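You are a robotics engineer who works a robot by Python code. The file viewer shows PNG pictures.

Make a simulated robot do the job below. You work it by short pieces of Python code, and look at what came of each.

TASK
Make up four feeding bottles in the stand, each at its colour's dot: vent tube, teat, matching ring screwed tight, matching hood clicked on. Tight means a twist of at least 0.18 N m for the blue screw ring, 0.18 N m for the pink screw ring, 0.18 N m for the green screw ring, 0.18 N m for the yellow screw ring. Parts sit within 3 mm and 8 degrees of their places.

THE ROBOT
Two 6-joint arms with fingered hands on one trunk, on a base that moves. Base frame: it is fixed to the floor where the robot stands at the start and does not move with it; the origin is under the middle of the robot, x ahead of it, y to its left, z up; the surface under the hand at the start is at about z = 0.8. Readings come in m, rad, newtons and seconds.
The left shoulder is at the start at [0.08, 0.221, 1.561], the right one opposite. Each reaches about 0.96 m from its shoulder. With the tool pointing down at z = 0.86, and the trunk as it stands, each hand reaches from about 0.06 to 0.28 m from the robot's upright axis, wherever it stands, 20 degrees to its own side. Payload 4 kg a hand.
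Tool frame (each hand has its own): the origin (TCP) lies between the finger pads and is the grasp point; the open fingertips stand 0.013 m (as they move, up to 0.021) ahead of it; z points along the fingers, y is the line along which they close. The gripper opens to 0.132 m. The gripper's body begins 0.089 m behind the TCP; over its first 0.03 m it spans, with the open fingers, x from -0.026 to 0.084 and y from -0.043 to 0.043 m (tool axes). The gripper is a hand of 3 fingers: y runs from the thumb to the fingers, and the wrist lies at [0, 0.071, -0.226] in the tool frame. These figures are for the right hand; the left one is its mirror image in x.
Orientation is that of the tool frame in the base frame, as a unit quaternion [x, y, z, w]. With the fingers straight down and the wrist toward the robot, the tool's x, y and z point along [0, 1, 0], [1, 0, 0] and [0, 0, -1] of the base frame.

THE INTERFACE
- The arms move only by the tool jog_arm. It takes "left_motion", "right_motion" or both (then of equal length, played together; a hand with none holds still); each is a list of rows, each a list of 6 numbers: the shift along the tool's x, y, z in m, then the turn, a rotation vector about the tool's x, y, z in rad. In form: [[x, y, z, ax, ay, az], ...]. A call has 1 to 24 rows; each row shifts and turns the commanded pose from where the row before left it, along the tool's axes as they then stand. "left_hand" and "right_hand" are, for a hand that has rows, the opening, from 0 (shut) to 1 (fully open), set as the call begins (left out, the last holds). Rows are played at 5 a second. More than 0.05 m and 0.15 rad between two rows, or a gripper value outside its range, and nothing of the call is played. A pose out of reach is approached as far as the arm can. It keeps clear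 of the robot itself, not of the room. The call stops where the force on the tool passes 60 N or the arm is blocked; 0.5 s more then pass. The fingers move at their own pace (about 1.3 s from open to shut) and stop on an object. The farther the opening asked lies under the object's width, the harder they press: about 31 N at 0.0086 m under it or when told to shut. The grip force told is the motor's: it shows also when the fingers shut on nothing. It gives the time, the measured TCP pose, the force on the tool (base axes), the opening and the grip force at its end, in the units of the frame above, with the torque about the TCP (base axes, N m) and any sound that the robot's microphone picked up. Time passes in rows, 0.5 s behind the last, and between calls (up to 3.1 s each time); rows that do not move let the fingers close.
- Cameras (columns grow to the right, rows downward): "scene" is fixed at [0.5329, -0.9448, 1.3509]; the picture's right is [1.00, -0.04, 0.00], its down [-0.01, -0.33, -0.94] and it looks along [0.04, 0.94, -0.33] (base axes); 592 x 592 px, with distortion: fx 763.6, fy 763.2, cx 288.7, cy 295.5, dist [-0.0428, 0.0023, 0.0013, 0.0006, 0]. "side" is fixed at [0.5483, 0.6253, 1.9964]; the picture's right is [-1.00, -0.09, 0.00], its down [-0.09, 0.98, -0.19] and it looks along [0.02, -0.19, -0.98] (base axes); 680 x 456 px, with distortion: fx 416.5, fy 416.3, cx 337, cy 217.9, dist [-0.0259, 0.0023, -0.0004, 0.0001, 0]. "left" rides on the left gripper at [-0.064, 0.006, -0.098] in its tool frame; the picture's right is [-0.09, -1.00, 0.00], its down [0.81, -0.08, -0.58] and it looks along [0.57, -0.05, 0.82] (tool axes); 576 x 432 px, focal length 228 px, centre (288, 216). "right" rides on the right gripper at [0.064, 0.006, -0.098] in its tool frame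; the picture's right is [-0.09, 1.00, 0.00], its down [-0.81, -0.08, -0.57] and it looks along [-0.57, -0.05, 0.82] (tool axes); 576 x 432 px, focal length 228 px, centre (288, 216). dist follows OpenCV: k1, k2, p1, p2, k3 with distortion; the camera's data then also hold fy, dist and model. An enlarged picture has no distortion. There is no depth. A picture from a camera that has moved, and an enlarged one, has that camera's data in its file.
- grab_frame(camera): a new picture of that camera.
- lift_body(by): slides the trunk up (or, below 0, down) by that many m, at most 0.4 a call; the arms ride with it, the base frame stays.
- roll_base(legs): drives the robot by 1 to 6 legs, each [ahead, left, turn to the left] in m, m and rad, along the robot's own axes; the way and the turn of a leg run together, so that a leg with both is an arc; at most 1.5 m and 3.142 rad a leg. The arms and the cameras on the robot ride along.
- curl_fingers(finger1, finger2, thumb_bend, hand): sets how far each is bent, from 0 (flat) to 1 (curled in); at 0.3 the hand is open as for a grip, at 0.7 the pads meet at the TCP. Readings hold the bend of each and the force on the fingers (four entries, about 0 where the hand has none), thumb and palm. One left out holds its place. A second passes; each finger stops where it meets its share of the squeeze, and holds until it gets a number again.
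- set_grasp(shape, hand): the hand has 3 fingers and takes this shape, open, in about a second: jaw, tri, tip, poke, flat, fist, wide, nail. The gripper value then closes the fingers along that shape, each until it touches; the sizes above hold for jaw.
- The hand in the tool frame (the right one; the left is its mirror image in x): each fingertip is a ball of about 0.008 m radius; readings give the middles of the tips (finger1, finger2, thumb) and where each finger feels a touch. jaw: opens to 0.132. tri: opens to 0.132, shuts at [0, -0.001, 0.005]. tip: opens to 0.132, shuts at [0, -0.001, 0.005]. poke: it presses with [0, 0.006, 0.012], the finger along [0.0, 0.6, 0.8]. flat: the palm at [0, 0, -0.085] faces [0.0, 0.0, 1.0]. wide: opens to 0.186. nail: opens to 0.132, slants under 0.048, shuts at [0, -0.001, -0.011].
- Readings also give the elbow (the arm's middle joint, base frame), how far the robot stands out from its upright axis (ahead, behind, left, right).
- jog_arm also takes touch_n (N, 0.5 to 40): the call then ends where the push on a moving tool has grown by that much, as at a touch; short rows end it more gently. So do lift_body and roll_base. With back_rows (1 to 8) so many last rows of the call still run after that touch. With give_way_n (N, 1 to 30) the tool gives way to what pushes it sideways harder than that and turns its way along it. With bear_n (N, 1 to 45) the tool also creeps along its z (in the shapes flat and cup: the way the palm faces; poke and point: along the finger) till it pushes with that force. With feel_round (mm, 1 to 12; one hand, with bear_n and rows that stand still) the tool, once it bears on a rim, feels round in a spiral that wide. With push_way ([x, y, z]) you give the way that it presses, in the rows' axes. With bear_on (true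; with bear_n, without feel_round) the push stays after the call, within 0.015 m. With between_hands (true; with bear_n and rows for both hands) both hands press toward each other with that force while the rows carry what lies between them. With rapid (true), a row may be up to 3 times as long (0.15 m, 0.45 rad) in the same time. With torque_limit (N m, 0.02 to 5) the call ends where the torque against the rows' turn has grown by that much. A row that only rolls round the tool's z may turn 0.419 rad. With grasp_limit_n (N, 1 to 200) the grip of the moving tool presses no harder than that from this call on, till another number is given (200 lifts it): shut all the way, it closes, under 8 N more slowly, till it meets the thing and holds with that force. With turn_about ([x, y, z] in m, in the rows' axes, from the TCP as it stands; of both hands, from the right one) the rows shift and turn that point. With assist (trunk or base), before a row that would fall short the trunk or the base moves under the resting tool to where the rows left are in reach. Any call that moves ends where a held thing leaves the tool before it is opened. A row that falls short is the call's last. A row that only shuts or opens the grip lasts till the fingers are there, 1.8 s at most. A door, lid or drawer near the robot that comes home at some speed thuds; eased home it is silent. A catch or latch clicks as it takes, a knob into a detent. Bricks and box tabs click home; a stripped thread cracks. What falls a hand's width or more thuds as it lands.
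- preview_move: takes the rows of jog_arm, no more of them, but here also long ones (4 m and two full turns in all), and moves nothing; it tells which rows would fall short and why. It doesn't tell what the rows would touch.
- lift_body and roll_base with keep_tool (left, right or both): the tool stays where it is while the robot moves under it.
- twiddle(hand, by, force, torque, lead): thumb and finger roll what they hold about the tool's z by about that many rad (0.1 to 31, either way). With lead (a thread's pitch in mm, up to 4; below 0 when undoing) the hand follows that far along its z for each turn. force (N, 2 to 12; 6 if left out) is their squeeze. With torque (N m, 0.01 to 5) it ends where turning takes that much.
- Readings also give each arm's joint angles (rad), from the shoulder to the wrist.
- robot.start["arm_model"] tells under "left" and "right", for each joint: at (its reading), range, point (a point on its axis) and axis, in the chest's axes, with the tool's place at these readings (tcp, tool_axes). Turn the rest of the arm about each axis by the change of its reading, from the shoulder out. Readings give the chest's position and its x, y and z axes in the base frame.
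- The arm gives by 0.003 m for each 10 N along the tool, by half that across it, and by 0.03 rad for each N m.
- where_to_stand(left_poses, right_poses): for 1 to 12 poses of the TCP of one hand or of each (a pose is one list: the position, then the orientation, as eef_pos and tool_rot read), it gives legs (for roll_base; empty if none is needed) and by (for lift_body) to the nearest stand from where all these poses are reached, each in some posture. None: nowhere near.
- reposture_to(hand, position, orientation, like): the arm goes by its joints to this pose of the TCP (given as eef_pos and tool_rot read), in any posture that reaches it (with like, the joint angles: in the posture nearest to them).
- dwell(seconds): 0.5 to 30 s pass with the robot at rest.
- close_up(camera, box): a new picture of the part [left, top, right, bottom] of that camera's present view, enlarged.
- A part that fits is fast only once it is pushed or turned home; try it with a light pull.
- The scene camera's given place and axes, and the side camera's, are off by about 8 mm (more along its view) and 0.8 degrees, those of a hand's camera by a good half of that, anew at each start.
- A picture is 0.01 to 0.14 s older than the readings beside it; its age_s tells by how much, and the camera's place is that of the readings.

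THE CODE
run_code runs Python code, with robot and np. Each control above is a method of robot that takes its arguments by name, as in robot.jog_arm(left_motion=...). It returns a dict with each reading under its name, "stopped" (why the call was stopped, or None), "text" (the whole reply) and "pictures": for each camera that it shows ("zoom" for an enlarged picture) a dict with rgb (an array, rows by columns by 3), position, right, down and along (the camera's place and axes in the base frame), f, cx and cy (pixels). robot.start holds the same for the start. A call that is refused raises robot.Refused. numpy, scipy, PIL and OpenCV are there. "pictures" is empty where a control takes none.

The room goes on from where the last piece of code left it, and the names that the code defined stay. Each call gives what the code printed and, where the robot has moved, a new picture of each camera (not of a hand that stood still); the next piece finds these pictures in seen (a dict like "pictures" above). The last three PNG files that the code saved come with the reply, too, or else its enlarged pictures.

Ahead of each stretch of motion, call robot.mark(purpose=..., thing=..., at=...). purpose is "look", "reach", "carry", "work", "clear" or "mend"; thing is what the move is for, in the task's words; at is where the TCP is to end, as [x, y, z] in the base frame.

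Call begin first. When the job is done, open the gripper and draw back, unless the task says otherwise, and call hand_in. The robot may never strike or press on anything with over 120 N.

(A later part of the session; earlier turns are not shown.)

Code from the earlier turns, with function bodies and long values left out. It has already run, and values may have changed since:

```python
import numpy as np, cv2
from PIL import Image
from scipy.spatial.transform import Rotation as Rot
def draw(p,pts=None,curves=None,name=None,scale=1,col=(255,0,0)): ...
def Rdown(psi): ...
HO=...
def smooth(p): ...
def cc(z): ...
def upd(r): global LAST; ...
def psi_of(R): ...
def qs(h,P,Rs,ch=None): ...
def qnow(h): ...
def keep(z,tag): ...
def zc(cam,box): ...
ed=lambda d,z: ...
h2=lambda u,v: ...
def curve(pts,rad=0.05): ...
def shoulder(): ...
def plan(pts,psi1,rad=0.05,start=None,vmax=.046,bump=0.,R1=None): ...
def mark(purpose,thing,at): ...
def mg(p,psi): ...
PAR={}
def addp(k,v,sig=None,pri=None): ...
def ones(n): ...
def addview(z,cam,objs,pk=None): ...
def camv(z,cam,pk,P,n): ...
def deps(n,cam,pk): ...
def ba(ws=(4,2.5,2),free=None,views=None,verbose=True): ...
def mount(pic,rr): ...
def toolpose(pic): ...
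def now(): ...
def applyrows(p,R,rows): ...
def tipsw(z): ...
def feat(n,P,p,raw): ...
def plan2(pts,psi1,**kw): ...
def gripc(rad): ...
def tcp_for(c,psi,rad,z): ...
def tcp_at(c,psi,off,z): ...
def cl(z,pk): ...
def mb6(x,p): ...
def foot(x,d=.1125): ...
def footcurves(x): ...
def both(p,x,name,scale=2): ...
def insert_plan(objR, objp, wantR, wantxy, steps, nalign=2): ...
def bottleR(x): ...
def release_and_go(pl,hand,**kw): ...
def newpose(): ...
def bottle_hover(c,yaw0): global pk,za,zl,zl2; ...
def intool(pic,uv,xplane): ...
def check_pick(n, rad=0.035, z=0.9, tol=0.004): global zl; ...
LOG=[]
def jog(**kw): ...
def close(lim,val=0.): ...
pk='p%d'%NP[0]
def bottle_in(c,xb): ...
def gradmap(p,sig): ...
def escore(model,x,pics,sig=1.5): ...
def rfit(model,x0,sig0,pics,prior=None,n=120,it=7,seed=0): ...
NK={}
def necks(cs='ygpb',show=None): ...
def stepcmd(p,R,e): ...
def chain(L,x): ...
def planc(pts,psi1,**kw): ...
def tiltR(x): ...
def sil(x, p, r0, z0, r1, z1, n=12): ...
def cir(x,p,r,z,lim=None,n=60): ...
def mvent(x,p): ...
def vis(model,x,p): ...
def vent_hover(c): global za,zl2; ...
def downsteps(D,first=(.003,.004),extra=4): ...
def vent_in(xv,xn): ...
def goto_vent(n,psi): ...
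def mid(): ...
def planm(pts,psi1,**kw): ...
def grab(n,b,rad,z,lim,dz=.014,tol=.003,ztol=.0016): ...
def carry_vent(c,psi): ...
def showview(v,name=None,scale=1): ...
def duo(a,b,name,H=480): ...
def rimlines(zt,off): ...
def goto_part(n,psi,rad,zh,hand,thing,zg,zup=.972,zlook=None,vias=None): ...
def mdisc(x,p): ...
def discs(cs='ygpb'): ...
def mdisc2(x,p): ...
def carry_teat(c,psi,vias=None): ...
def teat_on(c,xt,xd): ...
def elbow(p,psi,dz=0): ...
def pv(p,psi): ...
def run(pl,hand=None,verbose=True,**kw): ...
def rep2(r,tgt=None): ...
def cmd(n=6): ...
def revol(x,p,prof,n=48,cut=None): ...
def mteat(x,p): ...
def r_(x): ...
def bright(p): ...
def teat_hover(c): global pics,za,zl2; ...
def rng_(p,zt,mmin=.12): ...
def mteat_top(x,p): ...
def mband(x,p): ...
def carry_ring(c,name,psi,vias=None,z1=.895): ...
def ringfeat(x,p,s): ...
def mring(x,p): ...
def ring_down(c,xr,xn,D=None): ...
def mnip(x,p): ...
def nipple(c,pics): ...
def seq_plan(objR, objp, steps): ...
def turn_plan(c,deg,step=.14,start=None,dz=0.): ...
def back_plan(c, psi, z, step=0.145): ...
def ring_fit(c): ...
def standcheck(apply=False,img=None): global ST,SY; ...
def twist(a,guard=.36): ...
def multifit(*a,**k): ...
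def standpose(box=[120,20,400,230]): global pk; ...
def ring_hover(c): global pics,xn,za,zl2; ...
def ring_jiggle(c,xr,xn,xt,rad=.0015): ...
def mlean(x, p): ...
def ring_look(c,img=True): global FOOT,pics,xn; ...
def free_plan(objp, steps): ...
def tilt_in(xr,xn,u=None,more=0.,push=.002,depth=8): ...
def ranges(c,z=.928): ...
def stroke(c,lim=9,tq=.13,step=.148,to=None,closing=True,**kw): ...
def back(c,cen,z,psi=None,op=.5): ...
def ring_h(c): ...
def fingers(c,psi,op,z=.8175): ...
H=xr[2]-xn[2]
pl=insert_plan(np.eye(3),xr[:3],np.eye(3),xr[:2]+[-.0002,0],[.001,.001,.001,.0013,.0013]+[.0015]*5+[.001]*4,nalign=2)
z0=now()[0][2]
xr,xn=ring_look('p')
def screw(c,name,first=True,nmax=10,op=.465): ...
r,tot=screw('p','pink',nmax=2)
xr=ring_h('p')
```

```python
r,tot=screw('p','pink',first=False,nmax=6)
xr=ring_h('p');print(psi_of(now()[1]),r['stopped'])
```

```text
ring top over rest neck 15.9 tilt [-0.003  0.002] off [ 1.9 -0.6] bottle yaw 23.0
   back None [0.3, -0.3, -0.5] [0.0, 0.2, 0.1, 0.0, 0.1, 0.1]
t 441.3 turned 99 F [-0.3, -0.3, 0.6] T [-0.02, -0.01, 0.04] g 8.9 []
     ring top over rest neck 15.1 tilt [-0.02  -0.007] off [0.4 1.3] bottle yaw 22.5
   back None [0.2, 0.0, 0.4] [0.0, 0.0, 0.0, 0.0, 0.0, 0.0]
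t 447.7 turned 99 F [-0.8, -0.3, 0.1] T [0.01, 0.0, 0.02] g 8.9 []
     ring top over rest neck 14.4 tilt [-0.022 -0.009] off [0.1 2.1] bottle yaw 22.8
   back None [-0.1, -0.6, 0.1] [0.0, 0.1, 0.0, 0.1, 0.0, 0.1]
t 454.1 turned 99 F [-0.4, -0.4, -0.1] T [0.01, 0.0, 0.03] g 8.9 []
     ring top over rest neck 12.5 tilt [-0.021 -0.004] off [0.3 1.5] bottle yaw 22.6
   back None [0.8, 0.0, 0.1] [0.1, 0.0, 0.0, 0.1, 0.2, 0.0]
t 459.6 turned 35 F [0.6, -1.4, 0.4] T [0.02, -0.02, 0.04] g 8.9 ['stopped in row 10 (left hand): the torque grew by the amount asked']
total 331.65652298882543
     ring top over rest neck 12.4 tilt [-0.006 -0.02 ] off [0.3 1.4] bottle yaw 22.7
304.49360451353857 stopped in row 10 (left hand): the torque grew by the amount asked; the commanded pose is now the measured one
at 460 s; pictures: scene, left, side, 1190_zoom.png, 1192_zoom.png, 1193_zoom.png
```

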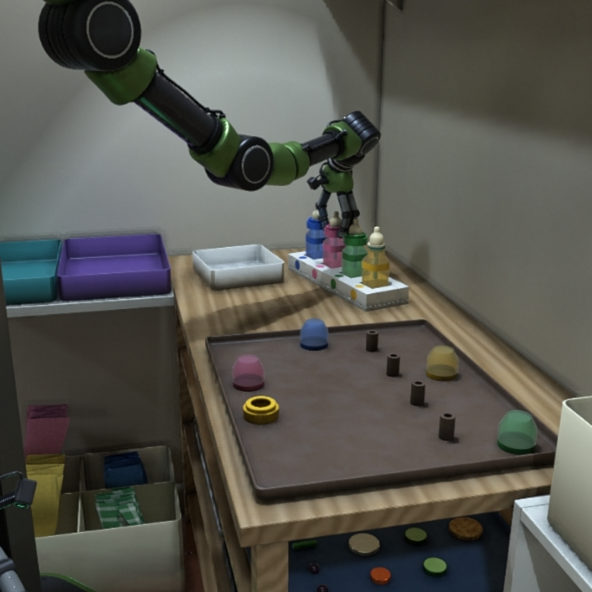

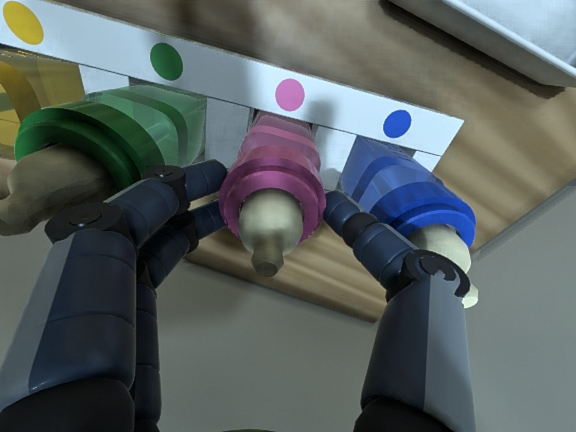

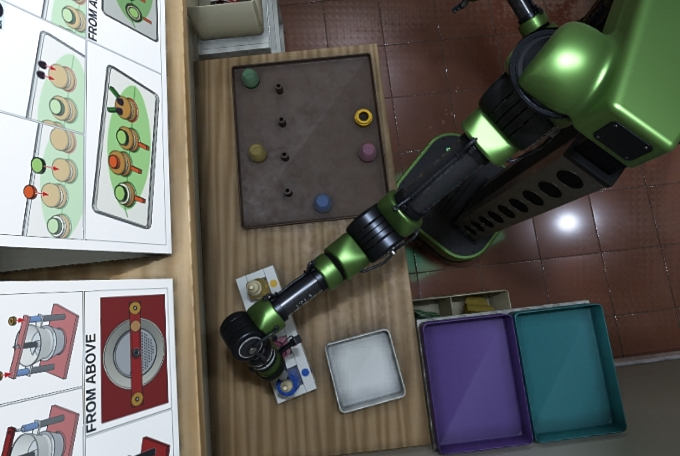

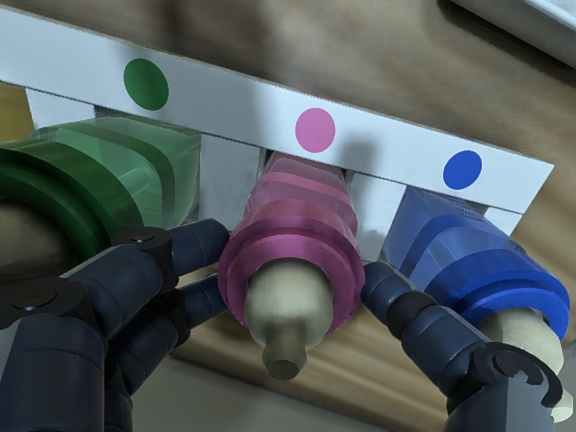

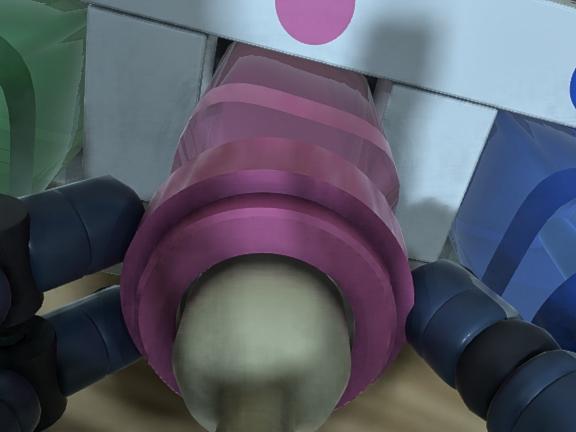

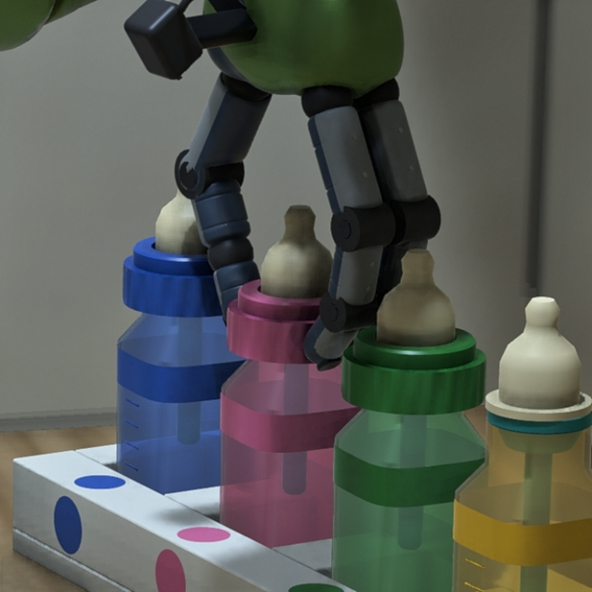

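```python
def firm(deg=-36,step=.03,tq=.22):
    LOG.clear();p,R=mid();cen=p+R@[.0005,.0015,0]
    pl=turn_plan(cen,deg,step,start=(p,R));pl['rows']=[[0,0,0,0,0,0]]+pl['rows']
    a=psi_of(now()[1]);r=run(pl,hand=0,grasp_limit_n=17,torque_limit=tq,bear_n=4);LOG.clear()
    print('turned',a-psi_of(now()[1]));return r
r=firm()
```

```text
t 461.0 STOP | p [0.6937 0.778  0.9251] psi 301.6 z [-0.0007 -0.0033] | F [-1.0, -1.3, 0.4] T [-0.01, 0.02, 0.09] | w 0.0462 g 17.0 | err [ 0.1  0.3 -1.2]
   > stopped in row 5 (left hand): the torque grew by the amount asked
turned 2.928907386043022
at 461 s; pictures: scene, left, side
```

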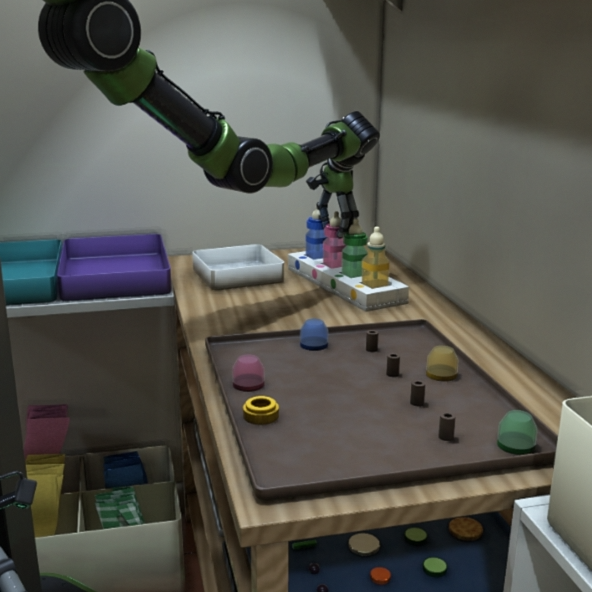

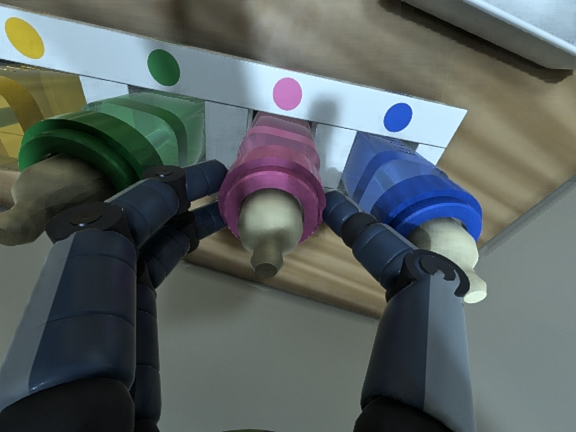

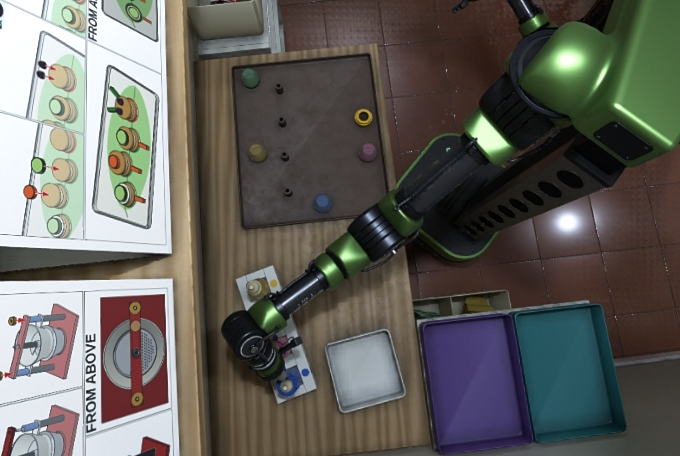

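```python
r=twist(.028)
xr=ring_h('p')
```

```text
t 461.9 | p [0.6929 0.7791 0.925 ] psi 300.3 z [-0.0043 -0.007 ] | F [-0.2, -1.5, 0.5] T [0.01, 0.02, 0.24] | w 0.0461 g 16.4 
     ring top over rest neck 11.9 tilt [-0.018 -0.016] off [0.6 1.9] bottle yaw 22.3
at 462 s; pictures: scene, side, 1210_zoom.png, 1212_zoom.png, 1213_zoom.png
```

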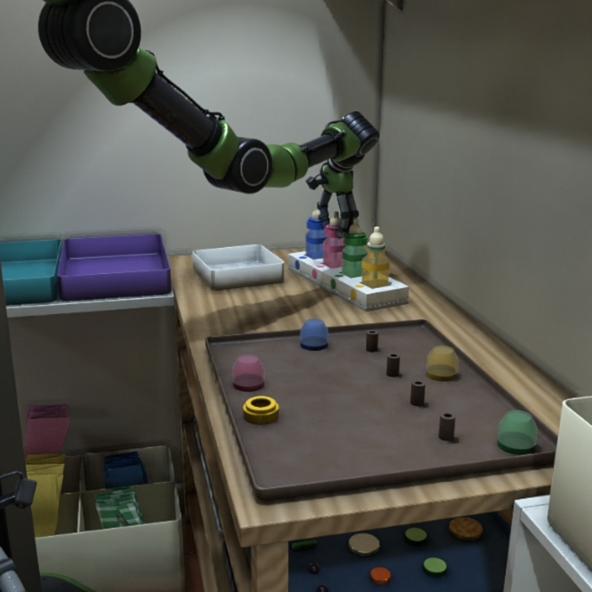

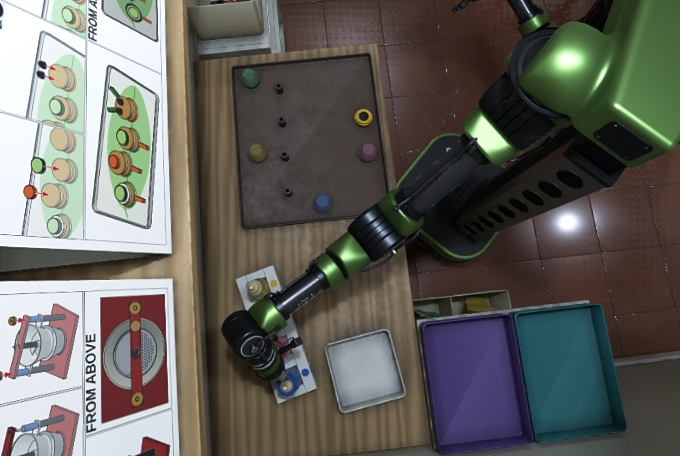

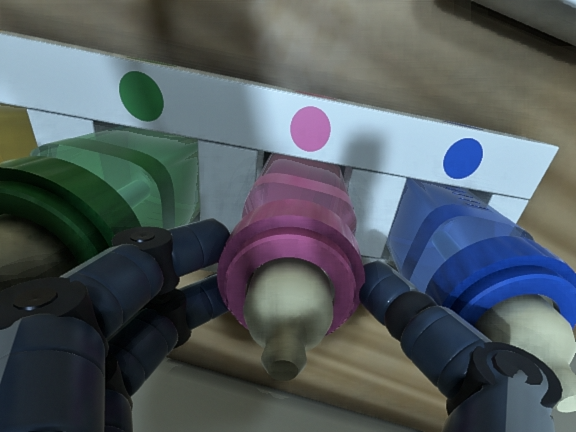

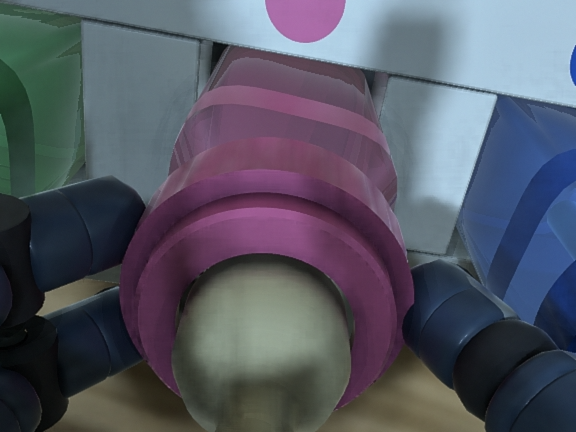

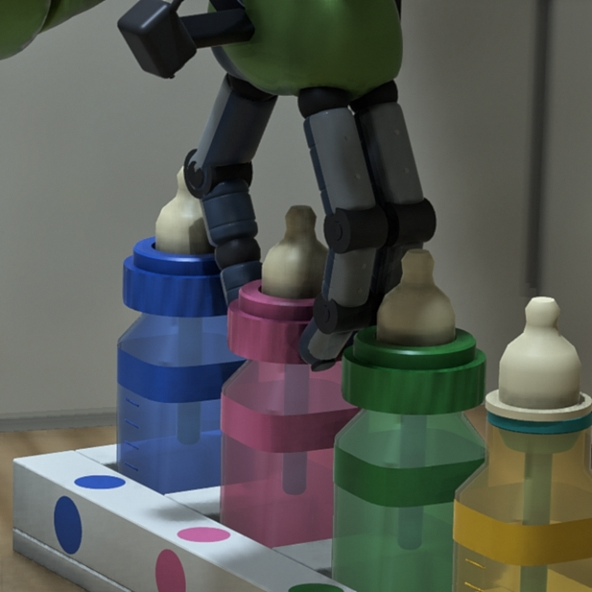

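```python
zs=cc(zc('side',[325,85,415,175]))
for psi in range(130,275,10): print(psi,mg(tcp_for(PAR['Ry'],psi,.027,.8225),psi),mg(tcp_for(PAR['Ry'],psi,.027,.895),psi))
cur=fingers(PAR['Ry'],210,.48)
zq=cc(zc('scene',[195,335,325,465]))
duo(draw(zs,curves=cur,scale=2),draw(zq,curves=cur,scale=2),'a.png',H=600)
```

```text
130 (0.17, 5) (0.13, 5)
140 (-0.06, 5) (-0.07, 5)
150 (0.01, 5) (-0.01, 5)
160 (0.24, 5) (0.18, 5)
170 (0.42, 2) (0.25, 2)
180 (0.44, 2) (0.27, 2)
190 (0.46, 2) (0.29, 2)
200 (0.45, 4) (0.27, 4)
210 (0.34, 4) (0.16, 4)
220 (0.22, 4) (0.06, 4)
230 (0.11, 4) (-0.05, 4)
240 (0.01, 4) (-0.15, 4)
250 (-0.1, 4) (-0.25, 4)
260 (-0.19, 4) (-0.35, 4)
270 (-0.28, 4) (-0.44, 4)
at 462 s; pictures: view.png
```

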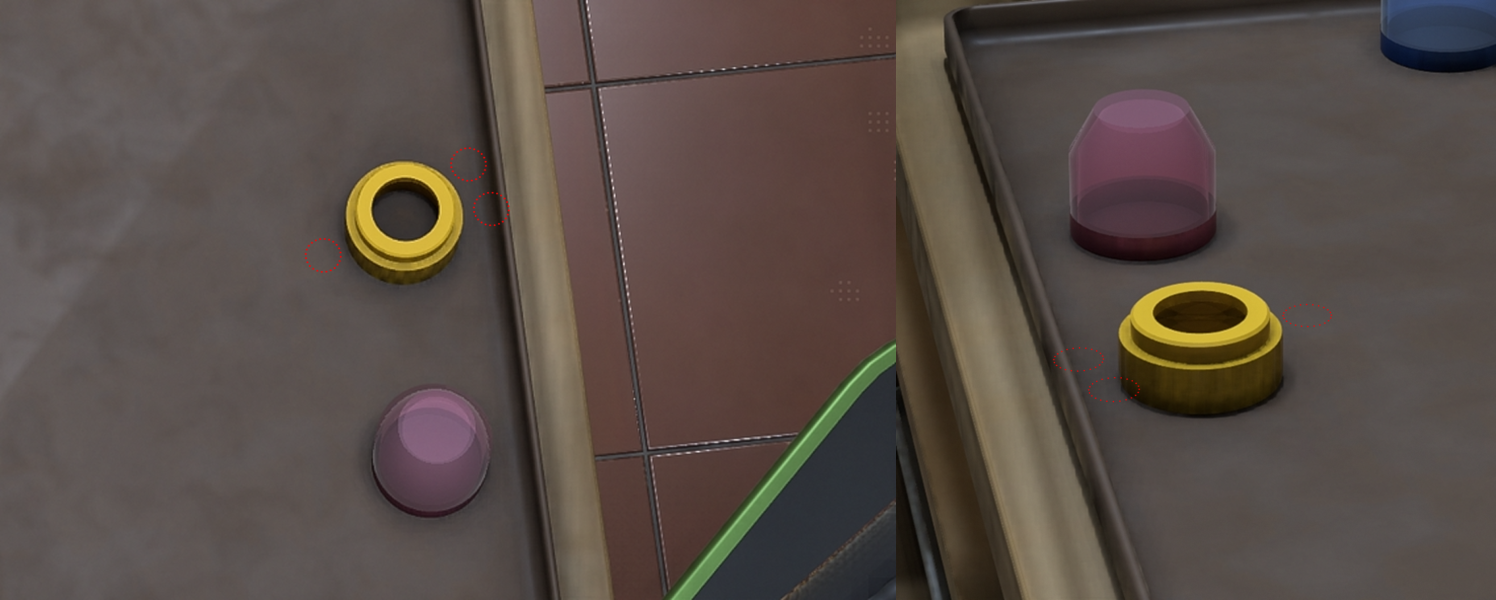

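```python
z1=cc(zc('side',[340,92,416,168]));z2=cc(zc('scene',[198,330,298,430]));z3=cc(zc('scene',[215,420,315,520]))
Image.fromarray(cv2.resize(bright(z1)['rgb'],None,fx=2,fy=2,interpolation=cv2.INTER_CUBIC)).save('r1.png')
Image.fromarray(np.hstack([bright(z2)['rgb'],bright(z3)['rgb']])).save('r2.png')
print(z1['rgb'].shape,z2['rgb'].shape)
```

```text
(455, 680, 3) (592, 592, 3)
at 462 s; pictures: r1.png, r2.png
```

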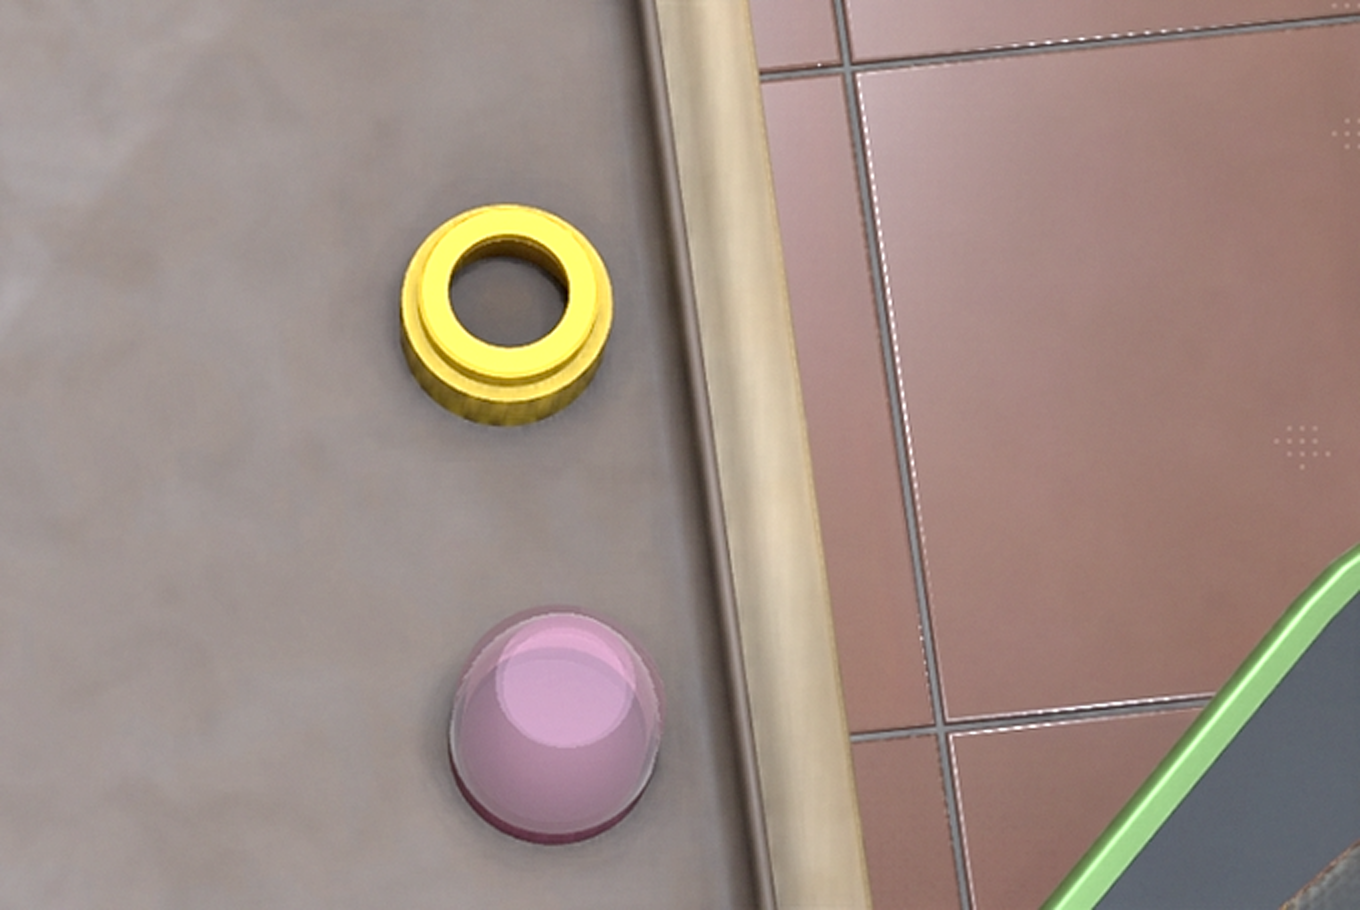

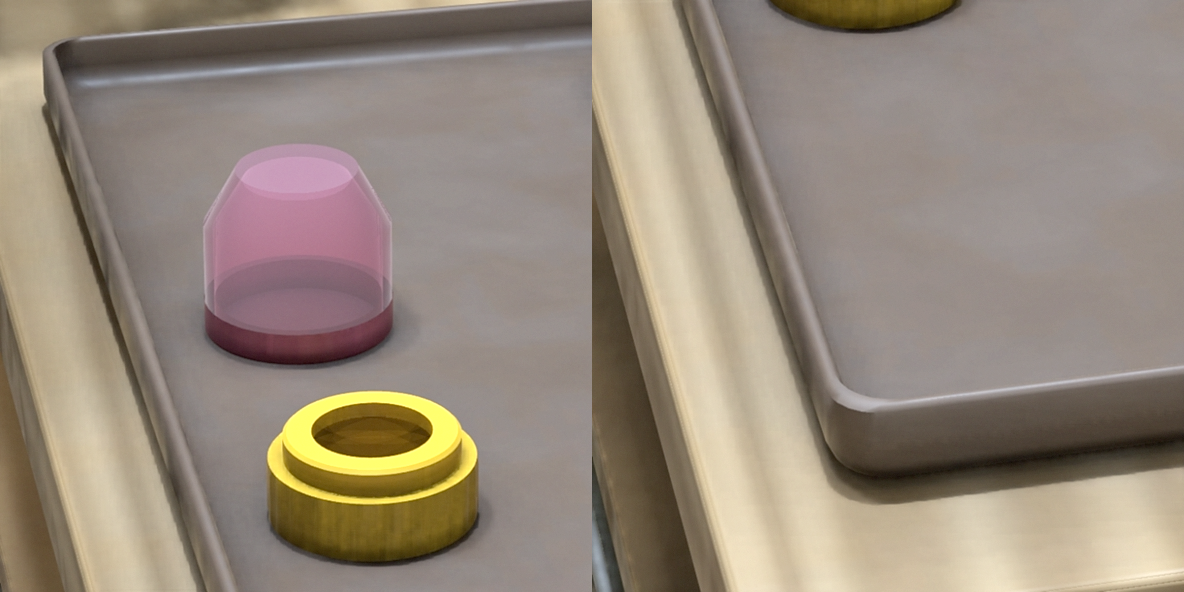

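```python
def mgl(p,psi,lean=(0,0,0),dz=0):
    R=Rdown(np.radians(psi))@Rot.from_rotvec(lean).as_matrix();q,m=qs('left',[np.array(p)-[0,0,dz]],[R]);return round(float(m.min()),2),int(m.argmin())
for psi in (236,242,248):
    t=tcp_for(PAR['Ry'],psi,.027,.8225)
    print(psi,'up',[ (dz,mgl(t,psi,dz=dz),mgl(t+[0,0,.04],psi,dz=dz)) for dz in (0,.04,.075,.11,.15)])
    print('   lean',[(l,mgl(t,psi,l)) for l in [(0,.08,0),(0,-.08,0),(.08,0,0),(-.08,0,0)]])
for dz in (0,.075,.11):
    ok=[psi for psi in range(180,360,2) if mgl([*NK['y'][:2],.926],psi,dz=dz)[0]>.05];print(dz,ok[0],ok[-1],len(ok))
    for n in HO:
        ok=[psi for psi in range(140,330,2) if mgl([*HO[n][:2],.835],psi,dz=dz)[0]>.05];print('   ',n,ok[:1],ok[-1:],len(ok))
    for c in NK:
        ok=[psi for psi in range(180,360,2) if mgl([*NK[c][:2],.96],psi,dz=dz)[0]>.05 and mgl([*NK[c][:2],1.02],psi,dz=dz)[0]>.05];print('   ',c,ok[:1],ok[-1:],len(ok))
```

```text
236 up [(0, (0.05, 4), (-0.04, 4)), (0.04, (0.14, 4), (0.05, 4)), (0.075, (0.21, 4), (0.13, 4)), (0.11, (0.29, 4), (0.2, 4)), (0.15, (0.39, 4), (0.29, 4))]
   lean [((0, 0.08, 0), (0.1, 4)), ((0, -0.08, 0), (-0.0, 4)), ((0.08, 0, 0), (0.03, 4)), ((-0.08, 0, 0), (0.07, 4))]
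242 up [(0, (-0.01, 4), (-0.1, 4)), (0.04, (0.07, 4), (-0.01, 4)), (0.075, (0.15, 4), (0.06, 4)), (0.11, (0.23, 4), (0.14, 4)), (0.15, (0.33, 4), (0.23, 4))]
   lean [((0, 0.08, 0), (0.04, 4)), ((0, -0.08, 0), (-0.06, 4)), ((0.08, 0, 0), (-0.04, 4)), ((-0.08, 0, 0), (0.01, 4))]
248 up [(0, (-0.08, 4), (-0.16, 4)), (0.04, (0.01, 4), (-0.08, 4)), (0.075, (0.09, 4), (0.0, 4)), (0.11, (0.17, 4), (0.08, 4)), (0.15, (0.27, 4), (0.17, 4))]
   lean [((0, 0.08, 0), (-0.03, 4)), ((0, -0.08, 0), (-0.12, 4)), ((0.08, 0, 0), (-0.1, 4)), ((-0.08, 0, 0), (-0.05, 4))]
0 180 318 59
    Hg [140] [206] 27
    Hy [140] [292] 68
    Hb [140] [282] 63
    Hp [140] [246] 47
    y [180] [298] 47
    g [180] [310] 54
    p [180] [326] 63
    b [180] [324] 63
0.075 180 344 74
    Hg [] [] 0
    Hy [140] [294] 71
    Hb [140] [298] 73
    Hp [140] [262] 55
    y [180] [312] 56
    g [180] [326] 64
    p [180] [330] 66
    b [180] [306] 54
0.11 180 328 66
    Hg [] [] 0
    Hy [140] [274] 61
    Hb [140] [308] 78
    Hp [140] [270] 61
    y [180] [322] 62
    g [180] [334] 68
    p [180] [318] 61
    b [180] [294] 49
at 462 s; pictures: none, as the robot has not moved
```

```python
mark('clear','pink screw ring',[*NK['p'][:2],1.0])
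r=jog(left_motion=[[0,0,0,0,0,-.03]],left_hand=.47);rep2(r)
r=upd(robot.lift_body(by=.078));LOG.clear();rep2(r)
p,R=now();tg=tcp_for(PAR['Ry'],244,.027,.85)
for vias in ([[.68,.55,1.0],[.60,.17,.905],[tg[0]+.012,tg[1]+.006,.868]],):
    pl=planc(vias+[tg],244,rad=[.08,.08,.02]);print(len(pl['rows']),pl['m'].round(2),pl['j']);print(pl['P'].round(3));print([round(psi_of(R)) for R in pl['R']])
    print(robot.preview_move(left_motion=pl['rows'])['text'].split('\n')[0])
```

```text
t 462.7 | p [0.6928 0.7778 0.9254] psi 301.4 z [-0.0064 -0.0054] | F [0.3, 0.1, 0.0] T [-0.01, -0.01, 0.04] | w 0.0551 g 0.1 
t 464.3 | p [0.6939 0.7787 1.0026] psi 301.4 z [-0.0046 -0.0062] | F [-0.7, 0.1, -0.9] T [0.02, -0.01, 0.0] | w 0.0614 g 0.0 
18 [ 0.38  0.3   0.22  0.16  0.11  0.07  0.04  0.02  0.01  0.   -0.   -0.    0.    0.01  0.02  0.03  0.05  0.07] [4 4 4 4 4 4 4 4 4 4 4 4 4 4 4 4 4 4]
[[0.693 0.758 1.002]
 [0.69  0.716 1.002]
 [0.687 0.671 1.001]
 [0.685 0.625 1.001]
 [0.68  0.58  0.998]
 [0.674 0.535 0.992]
 [0.667 0.49  0.984]
 [0.658 0.446 0.974]
 [0.649 0.403 0.963]
 [0.64  0.359 0.952]
 [0.631 0.316 0.941]
 [0.622 0.272 0.931]
 [0.612 0.229 0.92 ]
 [0.599 0.187 0.907]
 [0.579 0.148 0.893]
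 [0.551 0.115 0.878]
 [0.531 0.095 0.863]
 [0.522 0.09  0.85 ]]
[301, 300, 299, 297, 295, 293, 291, 288, 284, 280, 275, 270, 265, 260, 254, 249, 245, 244]
every row is in reach
at 464 s; pictures: scene, right, left, side
```

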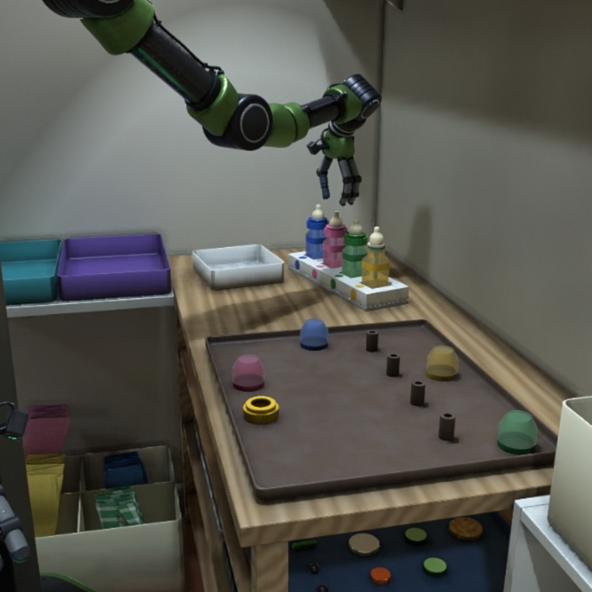

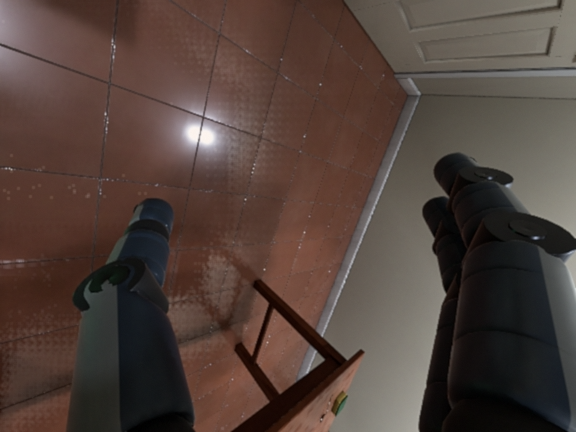

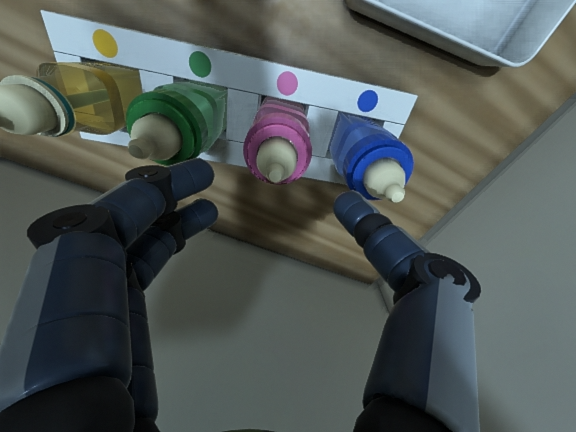

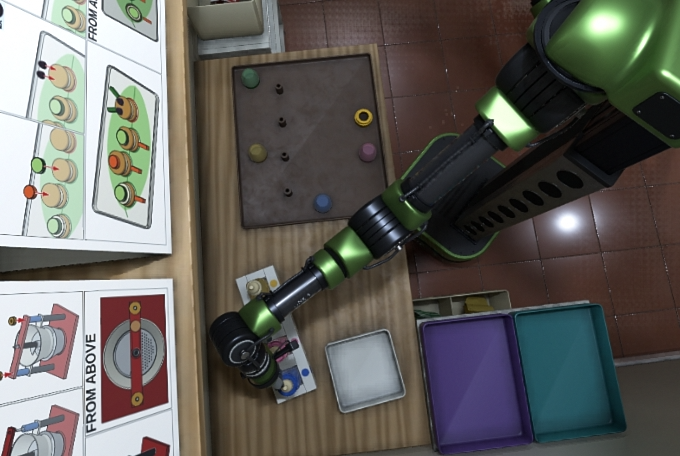

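```python
pl=planc(vias+[tg],243,rad=[.08,.08,.02],bump=-10);print(pl['m'].round(2))
mark('reach','yellow screw ring',[tg[0],tg[1],.8225])
r=run(pl)
b=check_pick('Ry',z=.82);print(b)
ZHp_left=cl(zc('left',[370,0,576,155]),pk)
```

```text
[0.38 0.32 0.26 0.22 0.18 0.16 0.14 0.13 0.12 0.11 0.1  0.09 0.08 0.07 0.06 0.06 0.06 0.08]
t 469.2 | p [0.5217 0.0884 0.848 ] psi 243.1 z [0.0013 0.0049] | F [-0.7, -1.1, -0.2] T [0.02, 0.03, 0.0] | w 0.0614 g 0.1 | err [-0.  -1.5 -2. ]
fits: le/Ry:97,0.5
Ry seen off by [-0.5 -1.1]
[0.5208 0.0879]
at 469 s; pictures: scene, left, side, 1237_zoom.png, 1238_zoom.png
```

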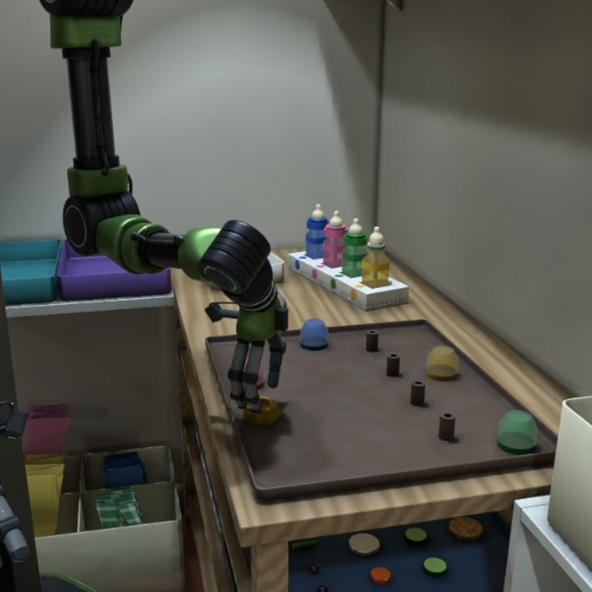

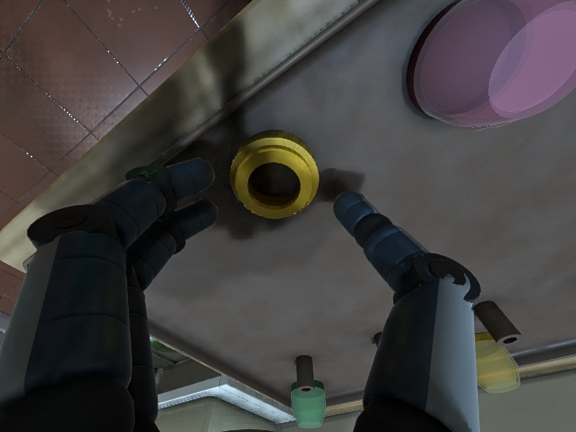

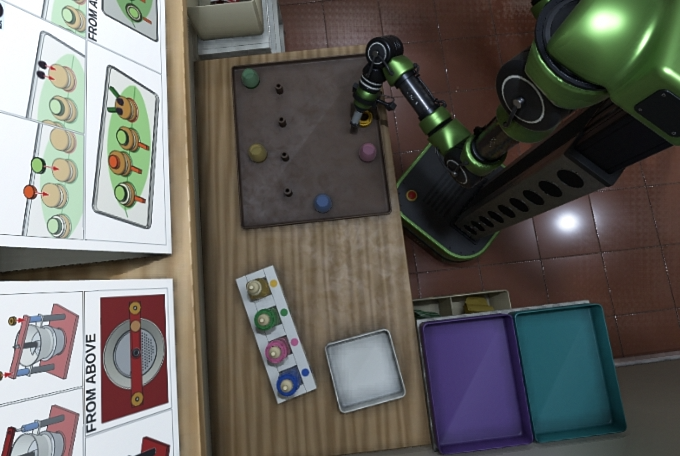

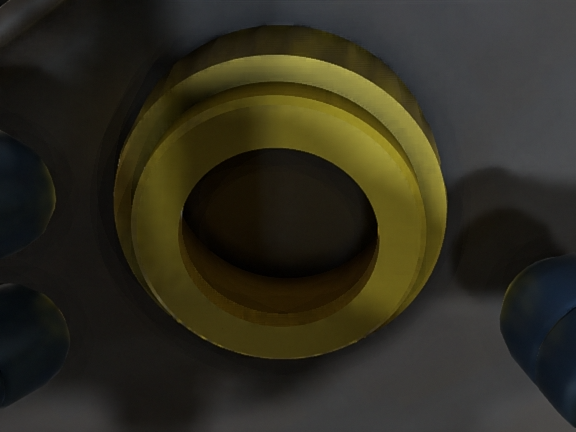

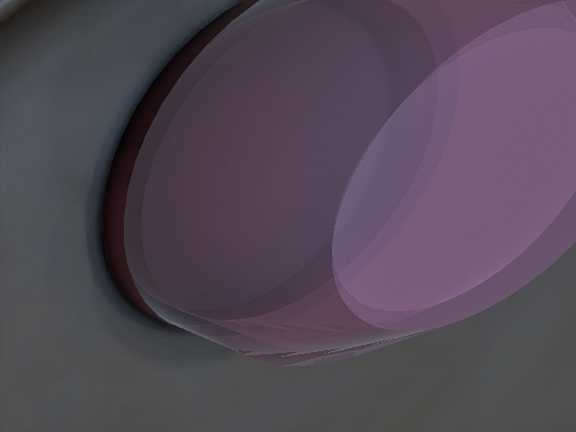

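```python
LOG.clear();psi=psi_of(now()[1]);c_=np.array(b[:2])*.75+PAR['Ry'][:2]*.25
tg=tcp_for(c_,psi,.027,.8227)+[.0003,.0004,0]
pl=plan2([[tg[0],tg[1],.838],tg],psi,rad=.006,vmax=.012);r=run(pl,touch_n=4)
assert not r['stopped'] and np.linalg.norm(now()[0]-tg)<.003
r=close(11)
```

```text
t 470.8 | p [0.5236 0.0906 0.8222] psi 243.3 z [0.0013 0.0027] | F [0.3, 0.1, 0.6] T [0.0, 0.0, 0.01] | w 0.0614 g 0.1 | err [ 1.9  1.1 -0.5]
t 472.1 | p [0.5232 0.091  0.8226] psi 243.3 z [0.0016 0.0026] | F [-0.5, 0.0, 0.3] T [0.01, -0.02, 0.02] | w 0.0463 g 11.3 
   tips [[-0.0123, 0.0317, 0.0054], [0.0124, 0.0312, 0.0055], [-0.0004, -0.0309, 0.005]] [5.3, 4.8, 0.0, 0.0, 10.0, 0.1]
at 472 s; pictures: scene, left, side
```

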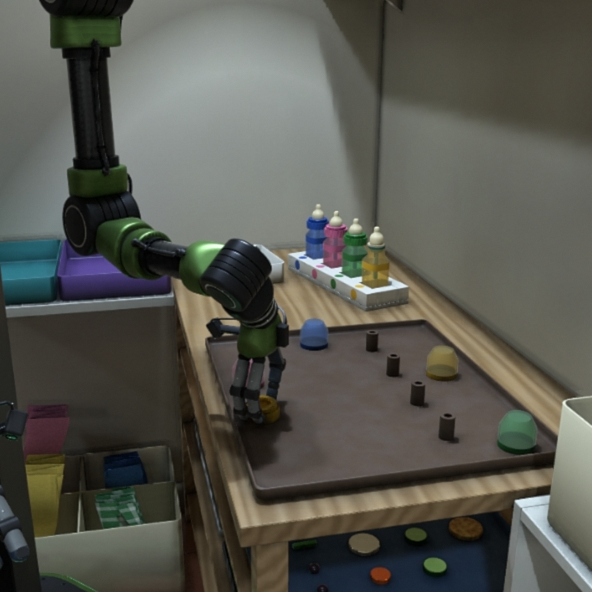

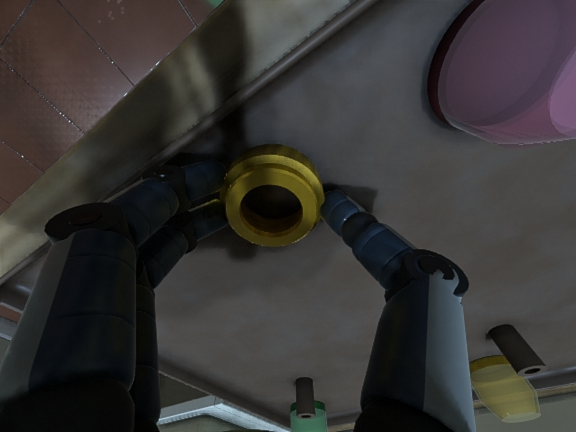

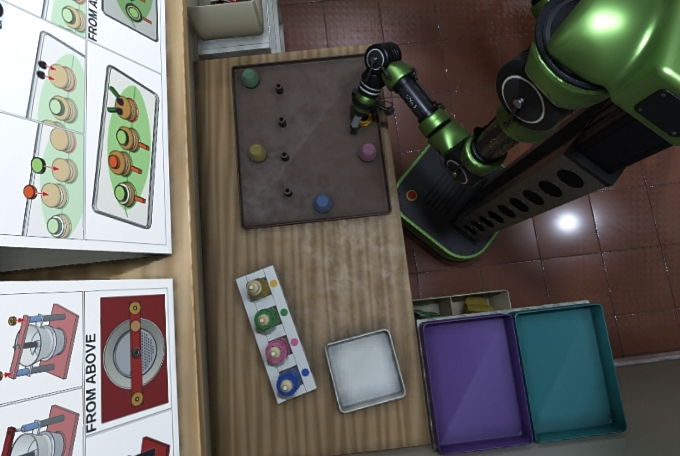

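```python
print([(psi,mg([*NK['y'][:2],.926],psi)) for psi in list(range(218,240,3))+list(range(326,350,3))])
p,R=cmd();psi=308;tg=tcp_at(NK['y'],psi,(0,.0015),.953)
pts=[[p[0]+.003,p[1]+.001,.852],[.61,.15,.905],[.725,.50,1.0],[tg[0],tg[1],1.003],tg]
pl=planc(pts,psi,rad=[.015,.07,.07,.012],vmax=.044,bump=-8);print(len(pl['P']),pl['m'].round(2))
mark('carry','yellow screw ring',[tg[0],tg[1],.93])
r=run(pl)
xr,xn,xt=ring_hover('y')
```

```text
[(218, (-0.05, 5)), (221, (0.02, 5)), (224, (0.08, 5)), (227, (0.15, 5)), (230, (0.21, 5)), (233, (0.27, 5)), (236, (0.33, 5)), (239, (0.4, 5)), (326, (0.2, 4)), (329, (0.19, 4)), (332, (0.18, 4)), (335, (0.17, 4)), (338, (0.17, 4)), (341, (0.1, 2)), (344, (-1.0, 0)), (347, (-1.0, 0))]
18 [0.11 0.07 0.06 0.05 0.04 0.03 0.03 0.03 0.02 0.02 0.02 0.02 0.03 0.05 0.09 0.15 0.21 0.25]
Traceback (most recent call last):
  File "code125", line 6, in <module>
    r=run(pl)
  File "code70", line 3, in run
    assert pl['m'].min()>0.02,('margin',pl['m'],pl['j'])
           ^^^^^^^^^^^^^^^^^^
AssertionError: ('margin', array([0.1075, 0.0716, 0.0563, 0.0453, 0.0381, 0.0331, 0.0292, 0.0252, 0.0214, 0.0184, 0.0169, 0.0197, 0.0316, 0.0547, 0.091 , 0.1494, 0.2146, 0.248 ]), array([4, 4, 4, 4, 4, 4, 4, 4, 4, 4, 4, 4, 4, 4, 4, 4, 4, 4]))
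at 472 s; pictures: none, as the robot has not moved
```

```python
pl=planc(pts,psi,rad=[.015,.07,.07,.012],vmax=.044,bump=-16);print(len(pl['P']),pl['m'].round(2))
r=run(pl)
xr,xn,xt=ring_hover('y')
```

```text
18 [0.11 0.08 0.09 0.09 0.1  0.1  0.11 0.11 0.1  0.1  0.09 0.08 0.08 0.09 0.11 0.15 0.21 0.25]
t 477.0 | p [0.7669 0.6267 0.9525] psi 307.5 z [ 0.0051 -0.0054] | F [0.3, -0.7, 0.5] T [-0.01, -0.04, 0.01] | w 0.0465 g 10.6 | err [ 1.5 -0.5 -0.5]
ring [ 0.7683  0.6257  0.958  -0.0004 -0.0074] (244, 0.38) in tool [ 0.0005  0.0016 -0.0054]
neck [0.7667 0.6266 0.9232 0.4555] (151, 0.24) vs before [ 0.4  0.6 -0.2] ring-neck [ 1.6 -0.9 34.8]
teat [0.7661 0.6252 0.9312] (80, 0.3) off neck [-0.6 -1.5]
vent off neck [ 1.2 -0.4]
at 477 s; pictures: scene, left, side, view.png
```

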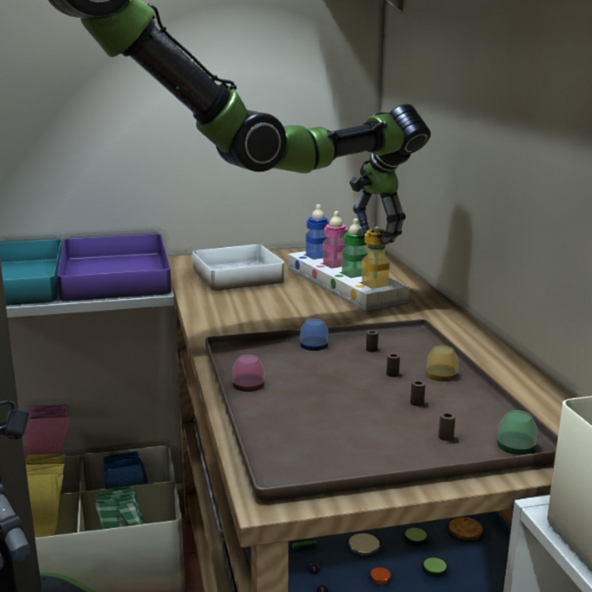

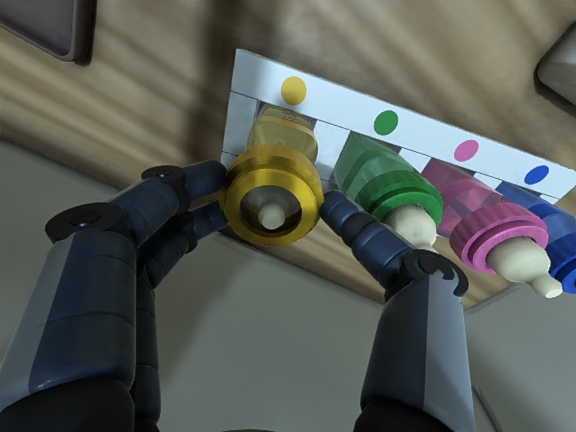

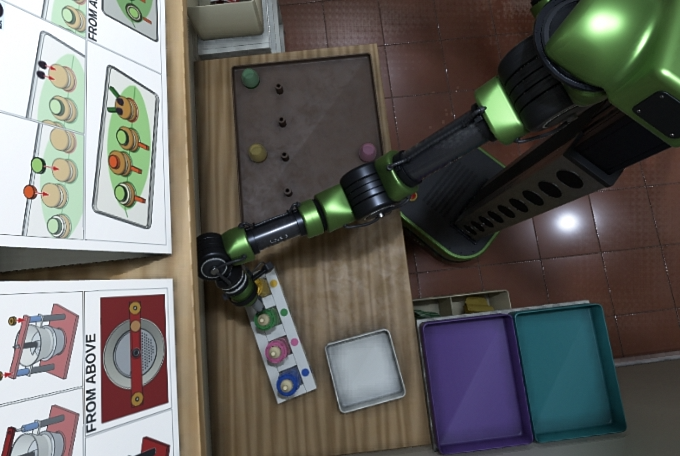

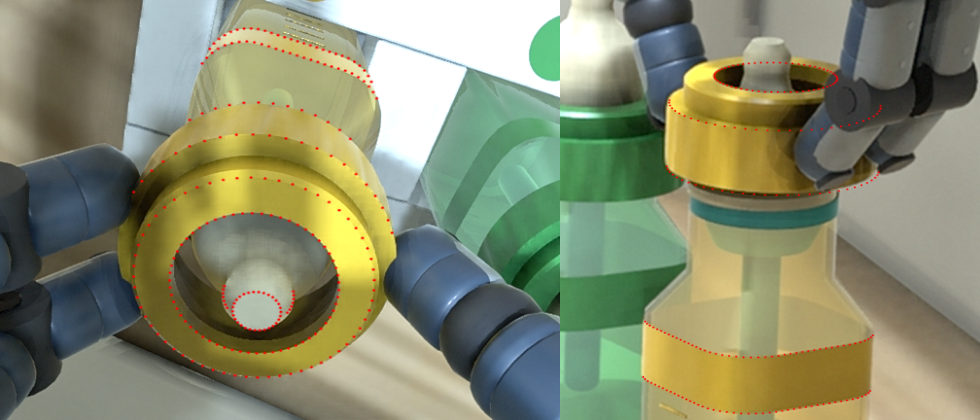

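```python
def hook_in(xr,xn,u,steps,touch=3):
    bot=xr[:3]+tiltR(xr)@[0,0,-.0235];H=(xr[2]-xn[2])*1000;u=np.array(u)/np.linalg.norm(u);w=np.array([u[1],-u[0]])
    S_=[(*(xn[:2]+np.array([bx,by])/1000-bot[:2]),(h-H)/1000,*(w*t-xr[3:5])) for h,t,bx,by in steps]
    z0=now()[0][2];r=run(free_plan(bot,S_),touch_n=touch);print('top over neck about',H-(z0-now()[0][2])*1000);return r
st=[(34,.04,0,-1.5),(32.8,.075,-1.3,-1.9),(31.6,.085,-1.3,-1.9),(30.5,.085,-1.3,-1.9),(29.7,.085,.3,-.8),(29.2,.085,1.8,.1),(28.3,.06,2.1,.3),(27.1,.03,1.9,.2),(25.8,.0,1.4,.1),(24.6,0,.5,0),(23.4,0,.4,0)]+[(22.3-1.1*i,0,.4,0) for i in range(7)]
r=hook_in(xr,xn,(.83,.56),st)
xr,xn=ring_look('y')
```

```text
t 480.9 STOP | p [0.7658 0.6269 0.937 ] psi 307.5 z [-0.0081 -0.0079] | F [0.0, 0.0, -0.5] T [0.0, -0.01, 0.03] | w 0.0463 g 11.2 | err [ 0.1 -0.7  3.6]
   > stopped in row 17 (left hand): the force on the tool changed by as much as was asked
top over neck about 19.26365815607889
ring [ 0.7668  0.6262  0.9444 -0.0306 -0.0189] (210, 0.54) | neck off rest [0.3 0.  2.8] yaw 26.1 (143, 0.24) | ring bottom-neck [ 0.6 -0.6 -5.2] top over neck 18.3
at 481 s; pictures: scene, left, side, view.png
```

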